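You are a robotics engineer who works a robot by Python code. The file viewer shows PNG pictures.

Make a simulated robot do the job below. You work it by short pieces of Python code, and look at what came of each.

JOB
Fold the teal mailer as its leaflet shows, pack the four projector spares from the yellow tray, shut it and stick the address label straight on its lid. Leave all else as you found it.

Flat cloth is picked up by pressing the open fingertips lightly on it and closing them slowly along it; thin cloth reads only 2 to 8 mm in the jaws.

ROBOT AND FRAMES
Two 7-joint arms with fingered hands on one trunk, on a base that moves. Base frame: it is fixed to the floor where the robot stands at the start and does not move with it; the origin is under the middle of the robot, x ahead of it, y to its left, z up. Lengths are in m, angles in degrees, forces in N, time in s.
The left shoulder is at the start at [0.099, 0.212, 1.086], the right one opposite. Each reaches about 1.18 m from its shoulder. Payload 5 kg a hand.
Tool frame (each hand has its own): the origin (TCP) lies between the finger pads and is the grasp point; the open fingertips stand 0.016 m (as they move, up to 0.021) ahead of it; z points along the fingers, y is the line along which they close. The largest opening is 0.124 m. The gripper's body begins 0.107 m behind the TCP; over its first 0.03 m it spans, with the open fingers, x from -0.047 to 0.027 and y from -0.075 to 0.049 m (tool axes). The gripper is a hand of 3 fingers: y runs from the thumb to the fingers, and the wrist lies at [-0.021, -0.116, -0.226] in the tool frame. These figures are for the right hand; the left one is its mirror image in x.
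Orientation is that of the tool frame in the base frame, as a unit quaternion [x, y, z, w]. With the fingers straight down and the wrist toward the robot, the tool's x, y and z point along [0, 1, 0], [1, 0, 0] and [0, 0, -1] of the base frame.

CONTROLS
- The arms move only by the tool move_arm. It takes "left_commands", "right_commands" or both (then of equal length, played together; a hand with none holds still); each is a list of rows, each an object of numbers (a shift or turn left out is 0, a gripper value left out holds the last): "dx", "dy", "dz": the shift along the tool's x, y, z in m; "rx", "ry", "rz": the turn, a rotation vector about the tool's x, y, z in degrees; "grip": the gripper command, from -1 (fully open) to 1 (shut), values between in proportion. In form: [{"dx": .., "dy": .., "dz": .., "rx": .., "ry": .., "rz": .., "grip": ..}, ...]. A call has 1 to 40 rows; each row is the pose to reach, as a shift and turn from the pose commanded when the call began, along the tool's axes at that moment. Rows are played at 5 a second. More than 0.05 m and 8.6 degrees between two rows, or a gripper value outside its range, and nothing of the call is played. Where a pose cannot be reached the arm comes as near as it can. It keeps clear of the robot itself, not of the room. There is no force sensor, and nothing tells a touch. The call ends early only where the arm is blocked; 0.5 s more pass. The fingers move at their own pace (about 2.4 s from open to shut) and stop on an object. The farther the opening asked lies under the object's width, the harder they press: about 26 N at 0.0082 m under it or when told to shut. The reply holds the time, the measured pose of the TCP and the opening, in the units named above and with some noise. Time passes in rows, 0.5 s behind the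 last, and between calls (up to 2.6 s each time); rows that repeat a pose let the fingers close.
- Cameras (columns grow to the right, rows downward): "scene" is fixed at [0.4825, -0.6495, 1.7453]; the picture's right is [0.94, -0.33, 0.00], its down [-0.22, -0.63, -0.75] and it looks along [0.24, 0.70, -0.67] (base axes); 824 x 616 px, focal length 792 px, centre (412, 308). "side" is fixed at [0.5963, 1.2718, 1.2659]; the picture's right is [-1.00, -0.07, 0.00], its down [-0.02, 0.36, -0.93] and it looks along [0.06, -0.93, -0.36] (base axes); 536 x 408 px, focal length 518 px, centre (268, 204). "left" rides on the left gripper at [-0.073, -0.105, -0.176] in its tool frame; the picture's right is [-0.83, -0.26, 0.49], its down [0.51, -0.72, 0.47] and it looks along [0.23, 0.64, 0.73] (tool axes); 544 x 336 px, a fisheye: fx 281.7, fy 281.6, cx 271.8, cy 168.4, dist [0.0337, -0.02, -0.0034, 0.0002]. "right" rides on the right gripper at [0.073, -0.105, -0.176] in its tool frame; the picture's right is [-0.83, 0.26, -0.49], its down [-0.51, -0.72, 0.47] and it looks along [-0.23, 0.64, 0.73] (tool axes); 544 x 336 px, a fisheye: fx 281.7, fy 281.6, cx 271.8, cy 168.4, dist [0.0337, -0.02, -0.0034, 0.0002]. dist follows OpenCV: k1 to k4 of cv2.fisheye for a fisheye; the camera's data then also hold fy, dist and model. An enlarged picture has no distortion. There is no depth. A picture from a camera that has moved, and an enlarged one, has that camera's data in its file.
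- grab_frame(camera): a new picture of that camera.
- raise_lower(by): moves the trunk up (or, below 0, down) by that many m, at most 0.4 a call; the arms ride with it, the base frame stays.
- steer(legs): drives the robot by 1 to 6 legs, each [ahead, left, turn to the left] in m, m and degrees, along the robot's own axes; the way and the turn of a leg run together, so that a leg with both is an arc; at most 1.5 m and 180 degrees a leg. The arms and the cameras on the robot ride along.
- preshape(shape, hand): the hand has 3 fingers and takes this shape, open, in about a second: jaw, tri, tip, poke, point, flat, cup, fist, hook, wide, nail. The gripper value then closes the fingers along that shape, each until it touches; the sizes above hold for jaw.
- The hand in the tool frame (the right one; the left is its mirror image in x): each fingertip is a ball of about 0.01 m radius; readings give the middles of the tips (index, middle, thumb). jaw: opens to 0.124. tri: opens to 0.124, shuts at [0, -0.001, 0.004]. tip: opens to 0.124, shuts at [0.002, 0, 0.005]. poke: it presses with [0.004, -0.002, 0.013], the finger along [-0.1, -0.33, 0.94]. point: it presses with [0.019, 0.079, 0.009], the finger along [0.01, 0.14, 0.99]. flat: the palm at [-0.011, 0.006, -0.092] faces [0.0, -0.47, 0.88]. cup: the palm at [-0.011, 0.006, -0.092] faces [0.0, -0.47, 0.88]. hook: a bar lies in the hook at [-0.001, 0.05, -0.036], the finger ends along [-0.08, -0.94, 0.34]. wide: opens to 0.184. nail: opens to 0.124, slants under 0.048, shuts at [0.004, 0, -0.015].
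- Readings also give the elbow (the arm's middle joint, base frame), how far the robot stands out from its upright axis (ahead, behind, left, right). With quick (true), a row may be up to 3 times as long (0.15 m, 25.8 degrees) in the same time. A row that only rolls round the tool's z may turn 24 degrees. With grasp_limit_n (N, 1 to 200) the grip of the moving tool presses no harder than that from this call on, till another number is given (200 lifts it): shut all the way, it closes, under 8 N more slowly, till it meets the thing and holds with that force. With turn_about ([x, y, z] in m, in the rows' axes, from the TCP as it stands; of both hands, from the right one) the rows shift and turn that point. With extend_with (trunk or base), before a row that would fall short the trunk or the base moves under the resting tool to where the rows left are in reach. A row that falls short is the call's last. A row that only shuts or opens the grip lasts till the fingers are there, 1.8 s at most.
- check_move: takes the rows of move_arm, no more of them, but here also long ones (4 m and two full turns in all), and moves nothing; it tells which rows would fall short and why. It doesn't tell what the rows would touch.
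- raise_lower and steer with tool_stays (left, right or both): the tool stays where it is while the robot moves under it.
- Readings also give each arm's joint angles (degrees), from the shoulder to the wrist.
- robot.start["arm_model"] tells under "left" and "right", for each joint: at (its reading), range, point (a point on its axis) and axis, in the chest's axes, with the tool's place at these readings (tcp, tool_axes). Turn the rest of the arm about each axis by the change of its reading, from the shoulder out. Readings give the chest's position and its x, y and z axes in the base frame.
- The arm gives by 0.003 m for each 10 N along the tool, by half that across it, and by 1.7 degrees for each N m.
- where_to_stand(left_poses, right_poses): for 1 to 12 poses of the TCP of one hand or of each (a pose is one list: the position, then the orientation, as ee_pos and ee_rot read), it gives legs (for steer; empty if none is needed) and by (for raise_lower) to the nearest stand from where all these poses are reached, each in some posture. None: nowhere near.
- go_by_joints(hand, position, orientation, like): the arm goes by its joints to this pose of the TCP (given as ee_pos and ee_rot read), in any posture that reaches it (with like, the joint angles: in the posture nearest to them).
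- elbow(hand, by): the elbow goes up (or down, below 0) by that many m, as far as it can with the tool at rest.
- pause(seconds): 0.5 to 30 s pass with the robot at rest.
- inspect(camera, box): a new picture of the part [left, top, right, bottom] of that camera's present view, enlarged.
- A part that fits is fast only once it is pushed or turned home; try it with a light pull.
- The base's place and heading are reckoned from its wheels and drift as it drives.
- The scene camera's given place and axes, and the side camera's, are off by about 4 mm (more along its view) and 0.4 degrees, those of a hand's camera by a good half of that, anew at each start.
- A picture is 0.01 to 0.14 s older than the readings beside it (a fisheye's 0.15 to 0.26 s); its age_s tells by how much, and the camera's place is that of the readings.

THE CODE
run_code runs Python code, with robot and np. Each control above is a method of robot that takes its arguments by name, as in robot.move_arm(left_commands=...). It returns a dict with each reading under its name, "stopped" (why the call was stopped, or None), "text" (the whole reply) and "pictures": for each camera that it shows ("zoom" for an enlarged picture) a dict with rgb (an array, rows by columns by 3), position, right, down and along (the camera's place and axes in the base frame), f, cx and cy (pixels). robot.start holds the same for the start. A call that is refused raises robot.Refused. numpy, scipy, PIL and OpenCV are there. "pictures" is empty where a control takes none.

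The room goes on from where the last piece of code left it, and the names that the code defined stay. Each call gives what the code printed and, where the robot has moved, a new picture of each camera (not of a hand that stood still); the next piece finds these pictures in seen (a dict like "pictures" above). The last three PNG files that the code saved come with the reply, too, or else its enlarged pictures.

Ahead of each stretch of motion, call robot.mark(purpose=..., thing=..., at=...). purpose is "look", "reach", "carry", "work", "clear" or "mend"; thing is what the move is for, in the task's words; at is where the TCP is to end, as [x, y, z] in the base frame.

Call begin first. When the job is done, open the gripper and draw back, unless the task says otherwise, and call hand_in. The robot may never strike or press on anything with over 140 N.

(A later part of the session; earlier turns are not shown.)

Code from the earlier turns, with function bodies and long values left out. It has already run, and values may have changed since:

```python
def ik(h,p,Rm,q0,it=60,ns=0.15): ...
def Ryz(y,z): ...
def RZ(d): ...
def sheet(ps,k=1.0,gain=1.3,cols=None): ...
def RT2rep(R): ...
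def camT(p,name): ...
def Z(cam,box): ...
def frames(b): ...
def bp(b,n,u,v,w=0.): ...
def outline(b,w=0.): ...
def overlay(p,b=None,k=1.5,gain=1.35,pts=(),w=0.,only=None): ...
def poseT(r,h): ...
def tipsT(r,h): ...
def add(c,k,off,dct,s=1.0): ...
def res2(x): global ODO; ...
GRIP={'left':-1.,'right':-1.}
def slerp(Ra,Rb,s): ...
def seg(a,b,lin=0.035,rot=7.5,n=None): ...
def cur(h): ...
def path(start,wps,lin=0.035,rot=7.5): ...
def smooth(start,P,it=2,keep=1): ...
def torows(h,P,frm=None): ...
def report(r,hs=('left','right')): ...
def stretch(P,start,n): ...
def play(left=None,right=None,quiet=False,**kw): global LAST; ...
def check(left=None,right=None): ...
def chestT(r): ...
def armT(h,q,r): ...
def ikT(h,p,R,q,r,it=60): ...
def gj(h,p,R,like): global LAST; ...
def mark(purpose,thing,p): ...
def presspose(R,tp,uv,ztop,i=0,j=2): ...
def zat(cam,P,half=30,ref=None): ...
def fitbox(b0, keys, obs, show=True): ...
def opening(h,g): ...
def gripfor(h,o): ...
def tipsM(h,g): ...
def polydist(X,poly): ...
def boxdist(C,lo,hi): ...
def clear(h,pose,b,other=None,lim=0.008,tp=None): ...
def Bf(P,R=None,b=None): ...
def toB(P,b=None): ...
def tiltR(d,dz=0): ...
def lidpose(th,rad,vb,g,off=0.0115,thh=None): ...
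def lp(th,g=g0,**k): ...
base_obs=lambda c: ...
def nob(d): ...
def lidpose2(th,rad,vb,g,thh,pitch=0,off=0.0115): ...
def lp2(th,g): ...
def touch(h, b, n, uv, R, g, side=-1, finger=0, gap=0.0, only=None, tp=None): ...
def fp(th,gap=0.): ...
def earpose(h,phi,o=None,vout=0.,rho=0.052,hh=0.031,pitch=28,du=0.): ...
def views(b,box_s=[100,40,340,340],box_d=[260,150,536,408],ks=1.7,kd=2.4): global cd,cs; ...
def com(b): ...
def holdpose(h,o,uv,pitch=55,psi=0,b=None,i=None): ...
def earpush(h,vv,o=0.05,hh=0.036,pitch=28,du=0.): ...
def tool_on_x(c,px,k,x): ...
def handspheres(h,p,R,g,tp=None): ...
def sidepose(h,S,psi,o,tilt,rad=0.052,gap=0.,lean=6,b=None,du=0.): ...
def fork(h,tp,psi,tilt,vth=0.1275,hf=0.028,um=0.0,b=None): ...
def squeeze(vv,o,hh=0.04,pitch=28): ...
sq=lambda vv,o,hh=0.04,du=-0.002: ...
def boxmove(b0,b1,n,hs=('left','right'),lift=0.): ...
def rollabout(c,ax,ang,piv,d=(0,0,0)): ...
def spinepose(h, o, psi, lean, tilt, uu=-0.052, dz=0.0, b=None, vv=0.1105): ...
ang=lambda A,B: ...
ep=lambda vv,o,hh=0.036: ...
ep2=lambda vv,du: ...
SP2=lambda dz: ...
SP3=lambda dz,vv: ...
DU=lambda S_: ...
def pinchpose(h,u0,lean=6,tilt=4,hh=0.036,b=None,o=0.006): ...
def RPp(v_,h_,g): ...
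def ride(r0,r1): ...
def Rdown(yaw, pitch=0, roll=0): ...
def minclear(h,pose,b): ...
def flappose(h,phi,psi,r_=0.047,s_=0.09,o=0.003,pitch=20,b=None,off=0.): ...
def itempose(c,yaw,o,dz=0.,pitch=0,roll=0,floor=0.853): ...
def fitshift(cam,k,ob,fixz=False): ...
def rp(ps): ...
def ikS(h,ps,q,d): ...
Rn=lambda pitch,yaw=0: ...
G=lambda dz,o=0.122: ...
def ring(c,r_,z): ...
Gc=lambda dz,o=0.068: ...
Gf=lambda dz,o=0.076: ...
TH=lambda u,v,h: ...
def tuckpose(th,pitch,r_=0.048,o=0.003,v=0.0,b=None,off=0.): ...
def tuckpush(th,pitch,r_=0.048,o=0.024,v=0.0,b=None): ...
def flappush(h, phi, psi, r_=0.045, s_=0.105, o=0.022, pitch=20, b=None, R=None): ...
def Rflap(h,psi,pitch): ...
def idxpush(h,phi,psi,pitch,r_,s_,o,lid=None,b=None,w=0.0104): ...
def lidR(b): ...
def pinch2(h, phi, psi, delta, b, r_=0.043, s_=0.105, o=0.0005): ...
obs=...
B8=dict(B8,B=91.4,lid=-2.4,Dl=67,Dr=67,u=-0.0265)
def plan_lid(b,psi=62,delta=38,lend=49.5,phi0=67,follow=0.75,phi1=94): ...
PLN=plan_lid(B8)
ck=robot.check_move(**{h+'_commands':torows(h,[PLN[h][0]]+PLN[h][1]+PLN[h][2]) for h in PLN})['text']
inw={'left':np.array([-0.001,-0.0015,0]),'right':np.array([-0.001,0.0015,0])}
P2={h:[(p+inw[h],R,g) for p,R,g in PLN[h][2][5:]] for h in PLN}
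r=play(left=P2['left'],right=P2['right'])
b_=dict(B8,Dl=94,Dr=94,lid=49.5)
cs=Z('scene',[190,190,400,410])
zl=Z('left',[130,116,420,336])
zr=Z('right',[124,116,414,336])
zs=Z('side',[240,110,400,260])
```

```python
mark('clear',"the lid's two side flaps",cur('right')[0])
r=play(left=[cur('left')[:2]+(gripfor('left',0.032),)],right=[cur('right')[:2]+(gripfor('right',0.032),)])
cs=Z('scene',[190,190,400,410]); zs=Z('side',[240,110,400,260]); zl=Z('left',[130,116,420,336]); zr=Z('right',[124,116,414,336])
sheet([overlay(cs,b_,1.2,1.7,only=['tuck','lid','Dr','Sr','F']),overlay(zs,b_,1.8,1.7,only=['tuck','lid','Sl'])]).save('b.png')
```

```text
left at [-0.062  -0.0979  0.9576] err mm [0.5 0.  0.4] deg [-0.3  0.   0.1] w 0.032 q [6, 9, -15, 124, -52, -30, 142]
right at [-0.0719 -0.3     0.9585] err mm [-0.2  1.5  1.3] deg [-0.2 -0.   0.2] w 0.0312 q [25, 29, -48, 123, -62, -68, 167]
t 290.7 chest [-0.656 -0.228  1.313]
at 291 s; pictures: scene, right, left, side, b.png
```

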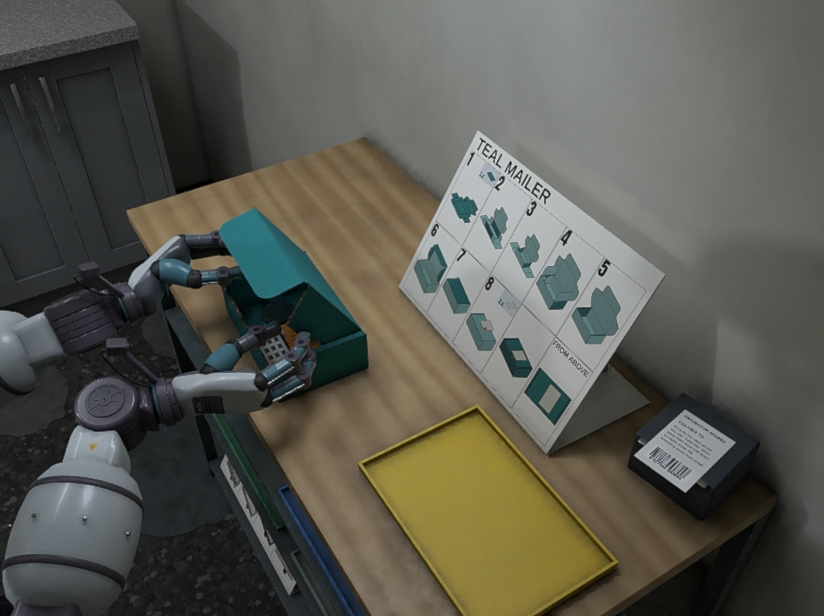

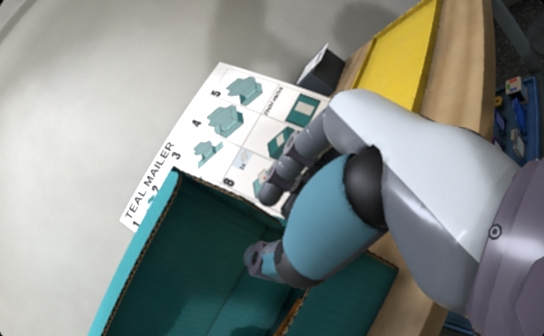

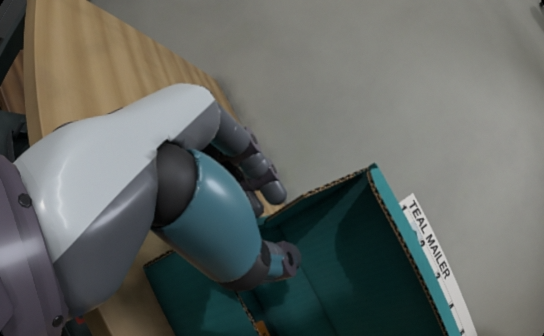

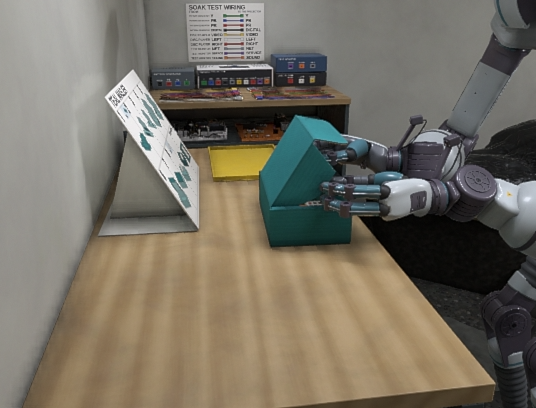

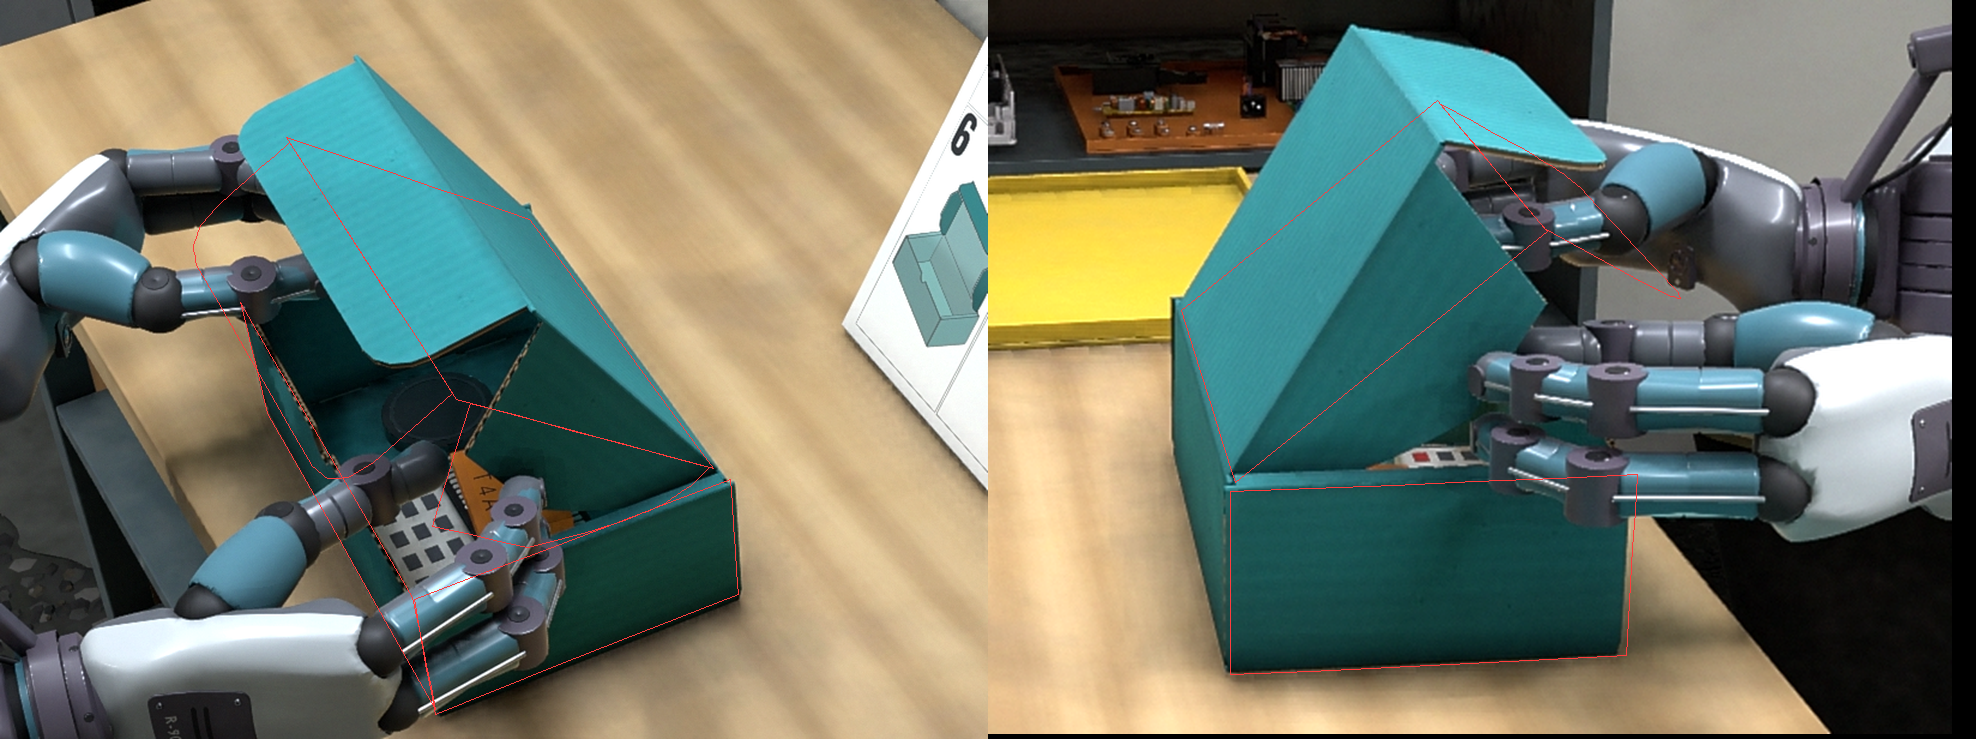

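```python
obs=[(zs,1.8,'Sl',(0.0755,0.1155),(1226-988,671)),(zs,1.8,'Sl',(-0.0755,0.1155),(1620-988,654)),(zs,1.8,'Sl',(0.0755,0.189),(1226-988,488)),(zs,1.8,'lid',(0.292,0.1045),(1443-988,145)),(zs,1.8,'lid',(0.292,-0.1045),(1353-988,28)),(zs,1.8,'Dl',(0.263,0.169),(1545-988,302)),(zs,1.8,'lid',(0.147,0.1045),(1232-988,477)),(zs,1.8,'tuck',(0.359,0.077),(1605-988,159)),
(cs,1.2,'lid',(0.292,0.1045),(358,59)),(cs,1.2,'lid',(0.292,-0.1045),(533,310)),(cs,1.2,'Sr',(0.0755,-0.1155),(741,597)),(cs,1.2,'Sr',(0.0755,-0.189),(733,480)),(cs,1.2,'Dr',(0.263,-0.169),(468,451)),(cs,1.2,'lid',(0.147,-0.1045),(716,469)),(cs,1.2,'Sl',(-0.0755,0.189),(243,306))]
B9=fitbox(dict(B8,Dl=85,Dr=85,lid=30),['u','v','yaw','B','lid','Dl','Dr','tuck'],obs)
z3=zat('scene',bp(B9,'Dr',0.17,-0.135),34); z4=zat('side',bp(B9,'Dl',0.17,0.135),28)
sheet([overlay(z3,None,1.1,2.2),overlay(z4,None,1.6,1.8)]).save('a.png')
sheet([overlay(cs,B9,1.2,1.7,only=['tuck','lid','Dr','Sr','F']),overlay(zs,B9,1.8,1.7,only=['tuck','lid','Sl','Dl'])]).save('b.png')
sheet([overlay(zl,B9,1.5,1.9,only=['tuck','lid','Dl','F']),overlay(zr,B9,1.5,1.9,only=['tuck','lid','Dr','F'])]).save('c.png')
```

```text
{'u': -0.0257, 'v': -0.2038, 'yaw': -2.6457, 'B': 91.1205, 'lid': 30.2949, 'Dl': 88.4949, 'Dr': 87.5297, 'tuck': 70.5091} res mm [ 0.1  0.3  0.6 -0.5 -0.   0.4 -0.2 -0.1 -0.7 -0.3  0.8 -0.6 -0.7  1.
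 -0.7 -0.2 -1.1 -0.4  1.3  1.1  0.2 -0.4  0.5  0.8 -1.6  1.2  0.8  0.6
 -0.8 -2.7]
at 291 s; pictures: a.png, b.png, c.png
```

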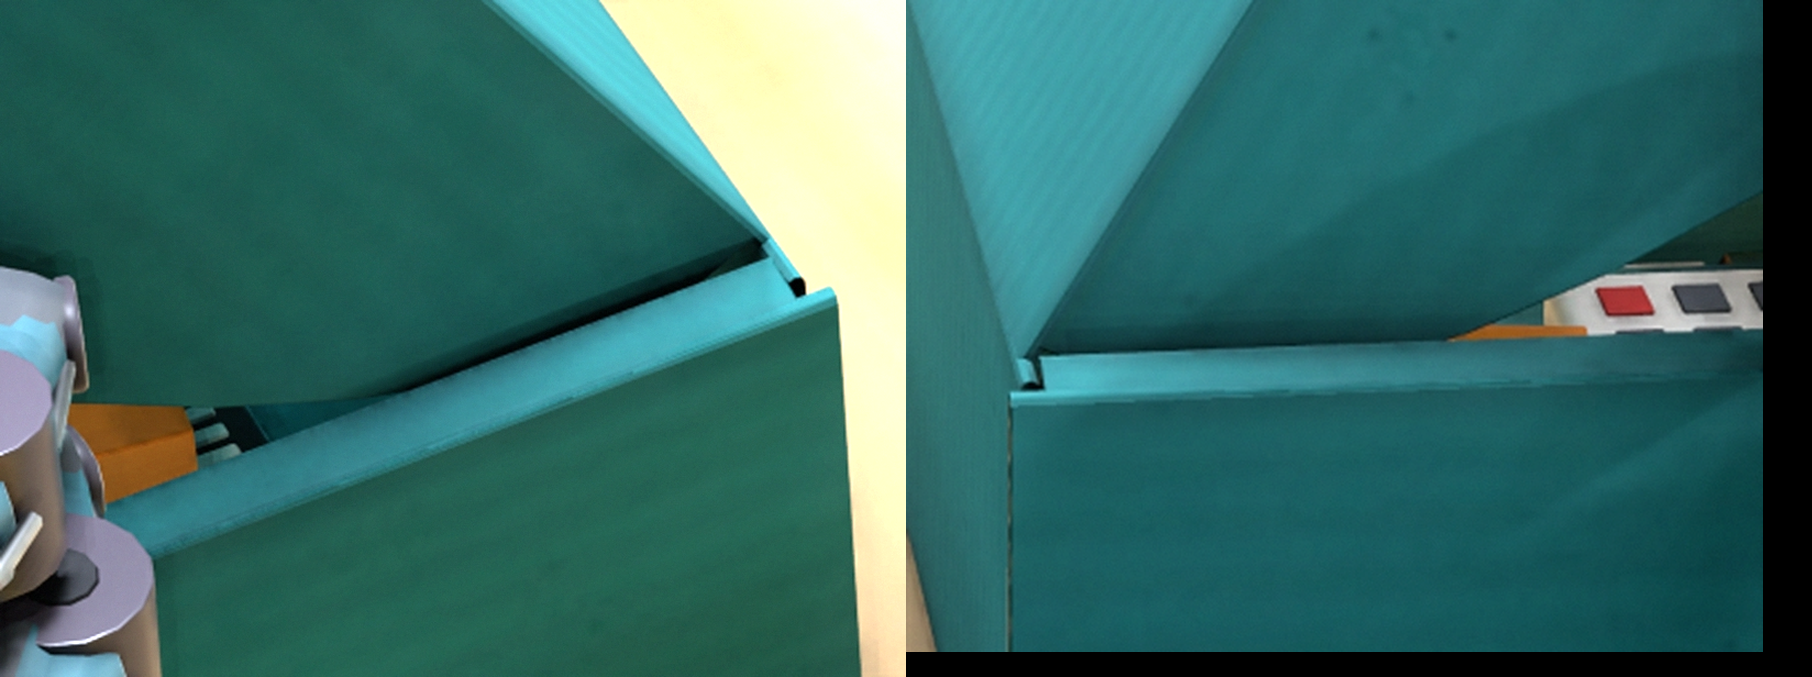

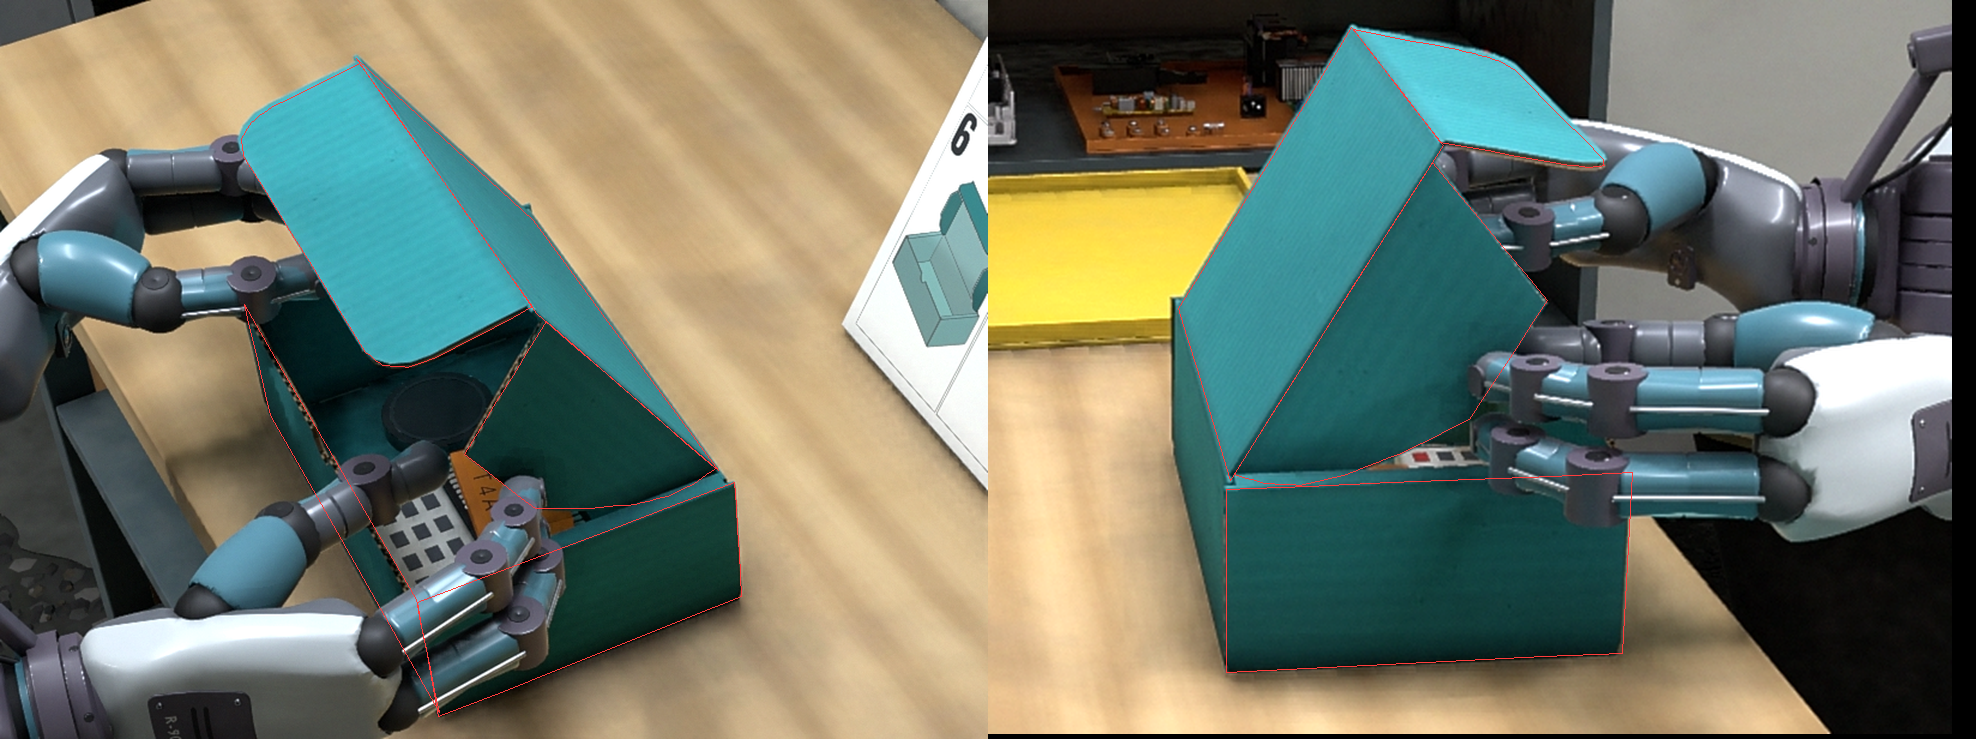

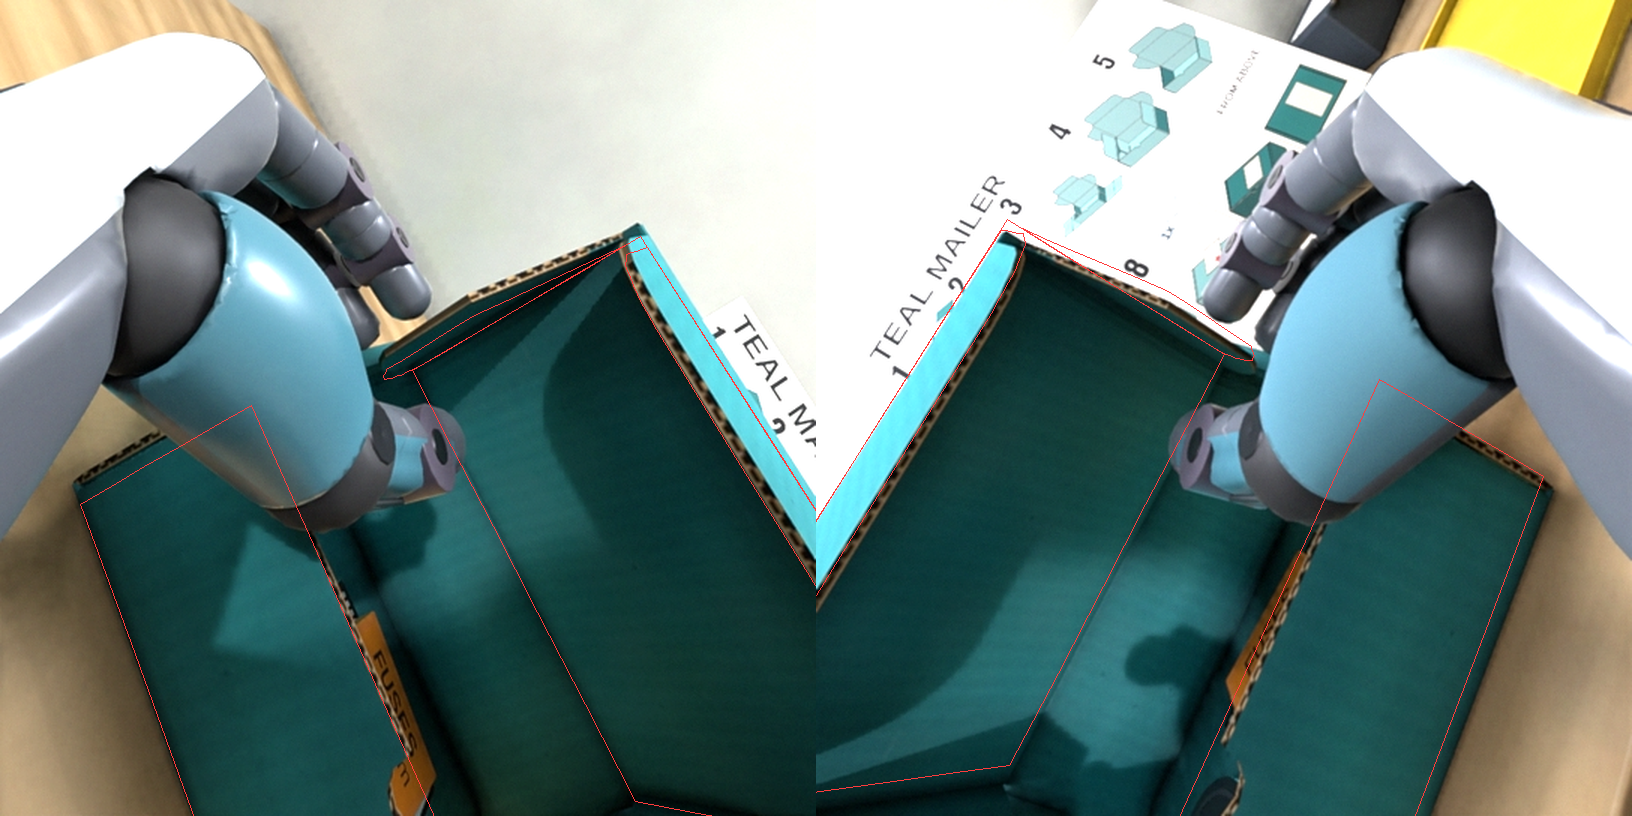

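```python
from scipy.optimize import brentq
B9=dict(B9,v=-0.2025,Dl=88,Dr=88); OG=0.044; gG=gripfor('right',OG); tG=tipsM('right',gG); tF=(tG[0]+tG[1])/2; DG=np.linalg.norm((tF-tG[2])[1:])
def roof(lam,th,sf,b=None,v=0.0,wf=0.0105,wt=0.012):
    b=dict(b or B9); b.update(lid=lam-(b['B']-90),tuck=th); Fp=bp(b,'lid',0.147+sf,v,-wf)
    rr=brentq(lambda x:np.linalg.norm(bp(b,'tuck',0.292+x,v,-wt)-Fp)-DG,0.0,0.09); d=(Fp-bp(b,'tuck',0.292+rr,v,-wt))@RZ(b['yaw'])
    pitch=np.degrees(np.arctan2(d[2],d[0]))+np.degrees(np.arctan2((tF-tG[2])[2],(tF-tG[2])[1])); R=Rdown(b['yaw'],pitch)
    return (Fp-R@[0,tF[1],tF[2]],R,gG),rr,pitch,b
def lidpress(lam,pitch,sf,b=None,v=0.0,wf=0.0105,g=None):
    b=dict(b or B9); b.update(lid=lam-(b['B']-90)); R=Rdown(b['yaw'],pitch); return (bp(b,'lid',0.147+sf,v,-wf)-R@[0,tF[1],tF[2]],R,g or gG),b
KEY=[(31.4,84,0.130),(35,88,0.130),(39,92,0.130),(43,96,0.130),(47,100,0.130),(51,104,0.130),(54.5,107,0.130),(58,110,0.130),(61,110,0.130),(64,110,0.130),(67,109,0.130)]
for k in KEY:
    ps,rr,pt,b=roof(*k); tip=toB(bp(b,'tuck',0.359,0,-0.0015),b); print(k,'r',round(rr,3),'pitch',round(pt),'tip',tip.round(4)[[0,2]],{a:c for a,c in clear('right',ps,b,lim=0.006).items()})
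gW=gripfor('left',0.178)
def stop(du=0.,vv=0.092,psi=8,pitch=15,hh=0.054,b=None):
    b=b or B9; a,p_=np.radians([psi,pitch]); R=RZ(b['yaw'])@Ryz([np.cos(a),np.sin(a),0],[np.sin(a)*np.cos(p_),-np.cos(a)*np.cos(p_),-np.sin(p_)])
    return (Bf([0.0757+0.0105+du,vv,hh],b=b)-R@tipsM('left',gW)[0],R,gW)
for psi in(4,8,12): print(psi,toB(stop(psi=psi)[0],B9).round(3),clear('left',stop(psi=psi),B9,lim=0.01))
```

```text
(31.4, 84, 0.13) r 0.045 pitch 3 tip [-0.0639  0.1692] {'indextip-lid': -1, 'middletip-lid': -1, 'middlenail-lid': 6, 'thumbtip-tuck': -1, 'thumbnail-tuck': 0}
(35, 88, 0.13) r 0.046 pitch 9 tip [-0.0674  0.1563] {'indextip-lid': -1, 'middletip-lid': -1, 'thumbtip-tuck': -1, 'thumbnail-tuck': 0}
(39, 92, 0.13) r 0.047 pitch 17 tip [-0.07    0.1426] {'indextip-lid': -1, 'middletip-lid': -1, 'thumbtip-tuck': -1, 'thumbnail-tuck': 0}
(43, 96, 0.13) r 0.048 pitch 24 tip [-0.0712  0.1293] {'indextip-lid': -1, 'middletip-lid': -1, 'thumbtip-tuck': -1, 'thumbnail-tuck': 0}
(47, 100, 0.13) r 0.048 pitch 31 tip [-0.071   0.1163] {'indextip-lid': -1, 'middletip-lid': -1, 'thumbtip-tuck': -1, 'thumbnail-tuck': 1}
(51, 104, 0.13) r 0.049 pitch 39 tip [-0.0696  0.1039] {'middletip-lid': -1, 'indextip-lid': -1, 'thumbtip-tuck': -1, 'thumbnail-tuck': 1}
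(54.5, 107, 0.13) r 0.05 pitch 45 tip [-0.068   0.0939] {'middletip-lid': -1, 'indextip-lid': -1, 'thumbtip-tuck': -1, 'thumbnail-tuck': 1}
(58, 110, 0.13) r 0.051 pitch 51 tip [-0.0656  0.0844] {'indextip-lid': -1, 'middletip-lid': -1, 'index-lid': 6, 'thumbtip-tuck': -1, 'thumbnail-tuck': 1, 'index-tuck': 6}
(61, 110, 0.13) r 0.051 pitch 54 tip [-0.066   0.0771] {'indextip-lid': -1, 'middletip-lid': -1, 'index-lid': 6, 'thumbtip-tuck': -1, 'thumbnail-tuck': 1, 'index-tuck': 6}
(64, 110, 0.13) r 0.051 pitch 57 tip [-0.066   0.0699] {'thumbtip-F': 2, 'indextip-lid': -1, 'middletip-lid': -1, 'index-lid': 6, 'thumbtip-tuck': -1, 'thumbnail-tuck': 1, 'index-tuck': 6}
(67, 109, 0.13) r 0.051 pitch 59 tip [-0.0669  0.0627] {'thumbtip-F': -5, 'thumbnail-F': 5, 'indextip-lid': -1, 'middletip-lid': -1, 'index-lid': 6, 'thumbtip-tuck': -1, 'thumbnail-tuck': 1, 'index-tuck': 6}
4 [-0.011  0.072  0.042] {'thumb-F': 1, 'thumb-Fl': 1, 'index-B': -6, 'middle-B': 0, 'middletip-B': 1, 'indextip-B': 2, 'index-Bl': -6, 'middle-Bl': 0, 'middletip-Bl': 7, 'index-lid': 5, 'index-Sl': -9, 'middle-Sl': -2, 'thumb-Sl': -1, 'middletip-Sl': 9, 'index-Pl': 1, 'thumb-Pl': 8, 'index-Il': -2, 'middle-Il': 5, 'thumb-Il': 6, 'middletip-Il': 8, 'index-Dl': 7}
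8 [-0.009  0.065  0.042] {'thumb-F': -3, 'thumb-Fl': -3, 'index-B': -8, 'middle-B': -1, 'middletip-B': 0, 'indextip-B': 2, 'index-Bl': -8, 'middle-Bl': -1, 'middletip-Bl': 7, 'index-lid': 4, 'index-Sl': -11, 'thumb-Sl': -5, 'middle-Sl': -4, 'middletip-Sl': 8, 'index-Pl': 0, 'thumb-Pl': 3, 'index-Il': -4, 'thumb-Il': 2, 'middle-Il': 4, 'middletip-Il': 8, 'index-Dl': 6}
12 [-0.007  0.059  0.042] {'thumb-F': -8, 'thumb-Fl': -8, 'index-B': -9, 'middle-B': -3, 'middletip-B': 0, 'indextip-B': 2, 'index-Bl': -9, 'middle-Bl': -3, 'middletip-Bl': 7, 'index-lid': 3, 'index-Sl': -12, 'thumb-Sl': -8, 'middle-Sl': -6, 'middletip-Sl': 8, 'thumb-Pl': -2, 'index-Pl': -1, 'index-Il': -5, 'thumb-Il': -3, 'middle-Il': 2, 'middletip-Il': 8, 'index-Dl': 5}
at 291 s; pictures: none, as the robot has not moved
```

```python
OG=0.041; gG=gripfor('right',OG); tG=tipsM('right',gG); tF=(tG[0]+tG[1])/2; DG=np.linalg.norm((tF-tG[2])[1:])
KEY=[(32,89,0.128),(36,92,0.128),(40,95,0.128),(44,98,0.128),(48,101,0.128),(51.5,104,0.1275),(54.5,106.5,0.127),(57.5,108.5,0.127),(61,109,0.127),(64,109,0.127),(67,108,0.127)]
for k in KEY[::2]:
    ps,rr,pt,b=roof(*k); tip=toB(bp(b,'tuck',0.359,0,-0.0015),b); print(k,'r',round(rr,3),'pitch',round(pt),'tip',tip.round(4)[[0,2]],{a:c for a,c in clear('right',ps,b,lim=0.006).items() if '-F' in a})
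gW=gripfor('left',0.122); ST=stop(du=0.002,psi=-18,vv=0.092); print(toB(ST[0],B9).round(3),clear('left',ST,B9,lim=0.012))
cl,cr=cur('left'),cur('right'); Bq=lambda P:Bf(P,b=B9)
R0=roof(*KEY[0])[0]; Rh=(R0[0]+[0.001,0,0.028],R0[1],gG)
def back(c,d,up=0.): z=c[1][:,2].copy(); z[2]=0; return c[0]-d*z/np.linalg.norm(z)+[0,0,up]
WR=[(back(cr,0.06,0.006),cr[1],cr[2],0.022),(Bq([-0.135,-0.115,0.165]),slerp(cr[1],Rh[1],0.3),gG,0.035),(Bq([-0.10,-0.05,0.245]),slerp(cr[1],Rh[1],0.75),gG,0.04),(Rh[0]+[-0.012,-0.003,0.018],Rh[1],gG,0.035),Rh+(0.02,)]
PR=smooth(cr,path(cr,WR),it=1)
Sp=stop(du=0.016,psi=-18,vv=0.135,hh=0.06)
WL=[(back(cl,0.06,0.006),cl[1],cl[2],0.022),(Bq([-0.085,0.19,0.11]),slerp(cl[1],ST[1],0.35),gW,0.035),(Bq([0.02,0.195,0.075]),slerp(cl[1],ST[1],0.85),gW,0.035),Sp+(0.03,),stop(du=0.010,psi=-18,vv=0.096)+(0.02,)]
PL=smooth(cl,path(cl,WL),it=1); PL=[(p,R,g if i<3 else gW) for i,(p,R,g) in enumerate(PL)]
n=max(len(PR),len(PL)); print(len(PR),len(PL)); PR=stretch(PR,cr,n) if len(PR)<n else PR; PL=stretch(PL,cl,n) if len(PL)<n else PL
print([(i,x) for i,x in enumerate([clear('right',a,B9,lim=0.008,other=b_) for a,b_ in zip(PR,PL)]) if x])
print([(i,x) for i,x in enumerate([clear('left',a,B9,lim=0.008) for a in PL]) if x])
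RF=[roof(*k)[0] for k in KEY]
print(robot.check_move(right_commands=torows('right',PR+RF),left_commands=torows('left',PL+[ST]*len(RF)))['text'])
cc,Rcc=chestT(r)
for h,PP in(('right',PR+RF),('left',PL)):
    q=np.radians(r[h+'_joint angles'])
    for ps in PP[1::3]:
        q,e,mg,J=ik(h,Rcc.T@(ps[0]-cc),Rcc.T@ps[1],q,it=30,ns=0.04); print(h,round(e*1000),round(mg),np.degrees(q).round().astype(int).tolist(),(J[3]@Rcc.T+cc).round(2))
```

```text
(32, 89, 0.128) r 0.042 pitch 4 tip [-0.0623  0.1625] {}
(40, 95, 0.128) r 0.043 pitch 17 tip [-0.0689  0.1375] {}
(48, 101, 0.128) r 0.045 pitch 30 tip [-0.0708  0.1132] {}
(54.5, 106.5, 0.127) r 0.046 pitch 40 tip [-0.0685  0.0941] {}
(61, 109, 0.127) r 0.046 pitch 49 tip [-0.0672  0.0774] {}
(67, 108, 0.127) r 0.046 pitch 54 tip [-0.068   0.0628] {'thumbtip-F': -1, 'thumbnail-F': 3}
[0.024 0.12  0.047] {'indextip-B': 4, 'middletip-B': 5, 'index-B': 11, 'middletip-Bl': 11, 'index-Bl': 11, 'index-Sl': 8, 'middletip-Sl': 11, 'thumbtip-Sl': 12}
21 17
[]
[]
right hand would fall short: row 8, 9, 10, 11, 12, 13, 14, 15, 16, 17, 18, 19 (row 8: joint 4 at its end (1 is at the shoulder); short by 0.008 m and 3.0 degrees; another posture of the arm reaches the last pose; with extend_with the robot looks for a place from which the rows are in reach)
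left fingertips at the last pose, as now bent (base frame): [[0.629, 0.405, 0.905], [0.63, 0.411, 0.883], [0.577, 0.416, 0.898]]
right fingertips at the last pose, as now bent (base frame): [[0.559, 0.295, 0.981], [0.563, 0.271, 0.98], [0.529, 0.281, 0.939]]
right 0 8 [15, 27, -40, 127, -65, -62, 164] [-0.66 -0.63  0.87]
right 0 8 [10, 28, -36, 136, -55, -58, 144] [-0.69 -0.65  0.88]
right 18 0 [15, 32, -35, 144, -35, -67, 116] [-0.65 -0.68  0.89]
right 51 0 [30, 30, -37, 144, -14, -85, 92] [-0.54 -0.66  0.89]
right 11 0 [49, 25, -39, 144, 2, -105, 75] [-0.41 -0.62  0.93]
right 0 2 [65, 22, -45, 133, 16, -113, 68] [-0.3 -0.6  1. ]
right 0 3 [76, 22, -54, 121, 26, -112, 65] [-0.25 -0.59  1.07]
right 0 10 [75, 26, -62, 124, 18, -105, 70] [-0.27 -0.62  1.06]
right 0 14 [69, 29, -73, 130, -10, -100, 75] [-0.31 -0.64  1.03]
right 0 15 [62, 30, -78, 129, -35, -94, 77] [-0.35 -0.65  0.99]
right 0 19 [54, 30, -79, 125, -51, -88, 80] [-0.39 -0.65  0.95]
left 0 17 [1, 6, -11, 127, -47, -25, 136] [-0.77  0.02  0.84]
left 0 14 [-2, 15, -7, 130, -32, -21, 130] [-0.78  0.1   0.86]
left 0 19 [1, 37, -6, 125, -9, -11, 127] [-0.73  0.27  0.93]
left 0 29 [15, 56, -20, 115, 6, 3, 125] [-0.64  0.38  1.03]
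left 0 39 [50, 66, -58, 100, 8, 21, 133] [-0.51  0.41  1.12]
left 0 28 [73, 59, -81, 85, -2, 38, 144] [-0.42  0.38  1.14]
left 0 28 [79, 53, -89, 79, -4, 43, 144] [-0.37  0.35  1.14]
at 291 s; pictures: scene, side
```

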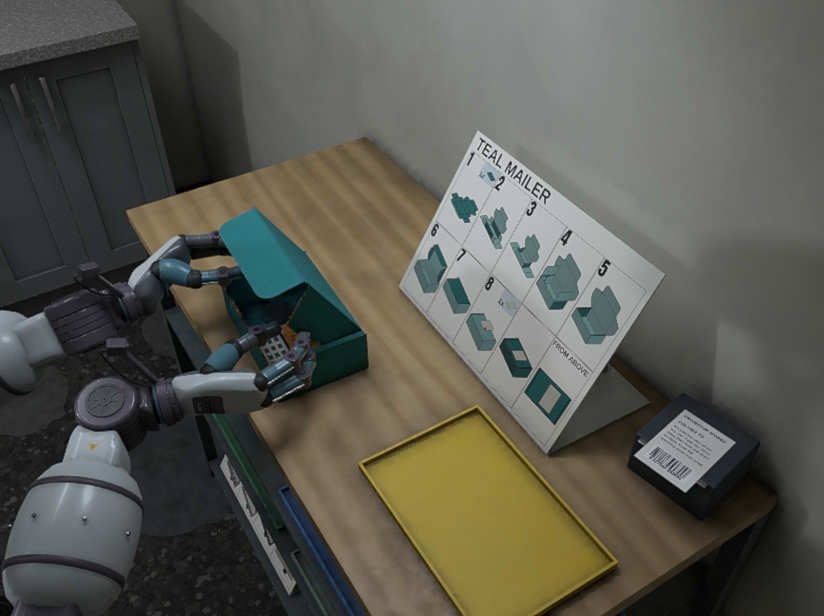

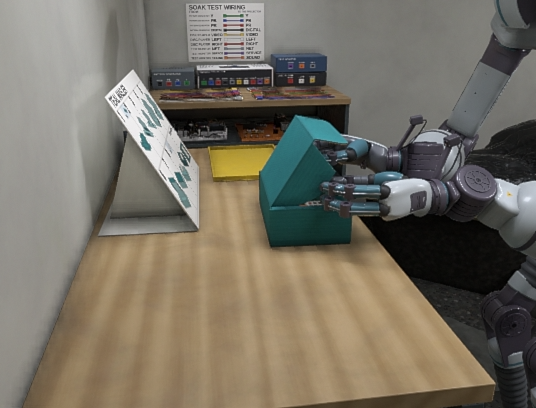

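```python
KEY=[(33,94,0.129),(36.5,95.5,0.1285),(40,97,0.128),(44,99,0.128),(48,101.5,0.128),(51.5,104,0.1275),(54.5,106.5,0.127),(57.5,108.5,0.127),(61,109,0.127),(64,109,0.127),(67,108,0.127)]
RF=[roof(*k)[0] for k in KEY]; print([round(roof(*k)[2]) for k in KEY])
R0=RF[0]; Rh=(R0[0]+[0.003,0,0.030],R0[1],gG)
WR=[(back(cr,0.055,0.004),cr[1],cr[2],0.022),(Bq([-0.085,-0.17,0.125]),slerp(cr[1],Rh[1],0.12),gG,0.035),(Bq([0.0,-0.17,0.20]),slerp(cr[1],Rh[1],0.55),gG,0.04),(Bq([0.0,-0.08,0.24]),slerp(cr[1],Rh[1],0.9),gG,0.04),(Rh[0]+[0.0,-0.012,0.01],Rh[1],gG,0.035),Rh+(0.02,)]
PR=smooth(cr,path(cr,WR),it=1)
PL=smooth(cl,path(cl,WL),it=1); PL=[(p,R,g if i<3 else gW) for i,(p,R,g) in enumerate(PL)]
n=max(len(PR),len(PL)); print(len(PR),len(PL)); PR=stretch(PR,cr,n) if len(PR)<n else PR; PL=stretch(PL,cl,n) if len(PL)<n else PL
print([(i,x) for i,x in enumerate([clear('right',a,B9,lim=0.008,other=b_) for a,b_ in zip(PR,PL)]) if x])
print([(i,x) for i,x in enumerate([clear('left',a,B9,lim=0.008) for a in PL]) if x])
ck=robot.check_move(right_commands=torows('right',PR+RF),left_commands=torows('left',PL+[ST]*len(RF)))['text']; print(ck)
for h,PP in(('right',PR+RF),):
    q=np.radians(r[h+'_joint angles'])
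    for ps in PP[1::2]:
        q,e,mg,J=ik(h,Rcc.T@(ps[0]-cc),Rcc.T@ps[1],q,it=30,ns=0.04); print(h,round(e*1000),round(mg),np.degrees(q).round().astype(int).tolist(),(J[3]@Rcc.T+cc).round(2))
```

```text
[10, 14, 18, 24, 30, 35, 40, 45, 49, 52, 54]
20 17
[(13, {'thumbnail-tuck': 7}), (19, {'thumbnail-tuck': 5, 'thumbtip-tuck': 7})]
[]
every row is in reach
left fingertips at the last pose, as now bent (base frame): [[0.629, 0.405, 0.905], [0.63, 0.411, 0.883], [0.577, 0.416, 0.898]]
right fingertips at the last pose, as now bent (base frame): [[0.559, 0.295, 0.981], [0.563, 0.271, 0.98], [0.529, 0.281, 0.939]]
right 0 8 [15, 27, -40, 126, -65, -61, 164] [-0.65 -0.63  0.87]
right 0 13 [9, 27, -32, 131, -60, -54, 154] [-0.7  -0.64  0.87]
right 0 8 [11, 31, -26, 136, -41, -53, 133] [-0.68 -0.67  0.89]
right 0 6 [20, 37, -26, 138, -22, -60, 114] [-0.61 -0.71  0.91]
right 0 7 [33, 41, -28, 137, -6, -69, 99] [-0.53 -0.74  0.95]
right 0 8 [46, 42, -34, 136, 6, -79, 86] [-0.46 -0.74  0.98]
right 0 10 [58, 38, -41, 134, 14, -91, 77] [-0.38 -0.72  1.01]
right 0 14 [70, 34, -49, 130, 20, -100, 70] [-0.31 -0.68  1.06]
right 0 10 [77, 30, -58, 126, 23, -105, 70] [-0.27 -0.65  1.09]
right 0 10 [82, 27, -65, 123, 25, -105, 73] [-0.25 -0.63  1.11]
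right 0 13 [81, 29, -71, 126, 18, -102, 78] [-0.26 -0.64  1.1 ]
right 0 13 [79, 30, -77, 129, 3, -102, 81] [-0.27 -0.65  1.09]
right 0 14 [73, 30, -82, 130, -16, -100, 81] [-0.29 -0.65  1.05]
right 0 15 [66, 30, -83, 129, -33, -96, 81] [-0.33 -0.65  1.01]
right 0 18 [59, 30, -82, 126, -46, -92, 81] [-0.37 -0.65  0.97]
at 291 s; pictures: scene, side
```

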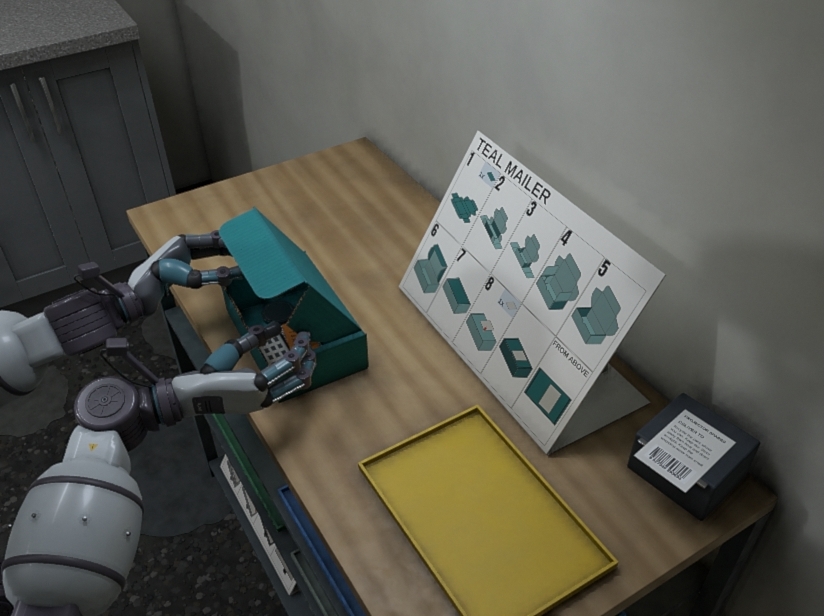

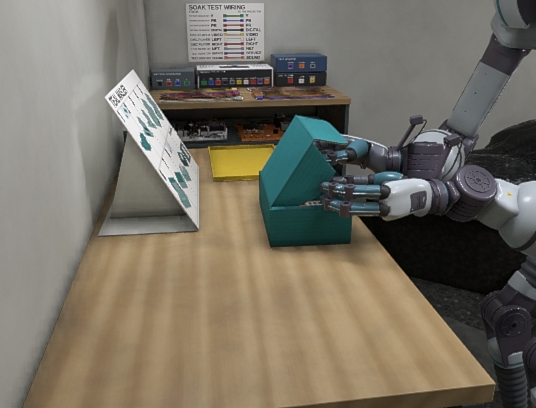

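```python
PR=[(p+np.array([0,-0.006,0.008])*np.exp(-((i-13)/2.5)**2),R,g) for i,(p,R,g) in enumerate(PR)]; PR[-1]=Rh
r=play(left=PL[:3],right=PR[:3],quiet=True)
mark('reach',"the lid and its tuck",Rh[0]); r=play(left=PL[3:],right=PR[3:])
for h in('left','right'): print(r[h+'_fingertips'],toB(tipsT(r,h),B9).round(4).tolist())
cs=Z('scene',[190,170,400,410]); zs=Z('side',[220,80,400,260]); zl=Z('left',[200,116,480,336]); zr=Z('right',[100,116,380,336])
sheet([overlay(cs,B9,1.2,1.7,only=['tuck','lid','Dr','Sr','F']),overlay(zs,B9,1.8,1.7,only=['tuck','lid','Sl'],pts=list(tipsT(r,'right')))]).save('b.png')
sheet([overlay(zl,B9,1.6,1.7,only=['tuck','lid','Dl','Sl','B']),overlay(zr,B9,1.6,1.7,only=['tuck','lid','F'])]).save('a.png')
```

```text
left at [ 0.0121 -0.0806  0.8989] err mm [ 0.5 -0.4  0.4] deg [0.1 0.2 0.2] w 0.1249 q [61, 50, -60, 81, -31, 45, 162]
right at [-0.0418 -0.2033  1.0681] err mm [-0.5 -1.6  0.2] deg [ 0.2  0.2 -0.1] w 0.0386 q [82, 27, -65, 124, 25, -105, 74]
t 295.7 chest [-0.656 -0.227  1.313]
[[-0.0082, 0.0706, 0.004], [0.0159, 0.0711, 0.0048], [-0.0001, -0.0717, 0.0024]] [[0.0976, 0.0963, 0.054], [0.0996, 0.1014, 0.0305], [-0.0369, 0.1432, 0.0472]]
[[0.0079, 0.0306, 0.005], [-0.016, 0.03, 0.0054], [-0.0004, -0.0306, 0.0044]] [[0.015, 0.0063, 0.2169], [0.0144, -0.0176, 0.2163], [-0.0455, -0.0018, 0.2071]]
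at 296 s; pictures: scene, right, left, side, b.png, a.png
```

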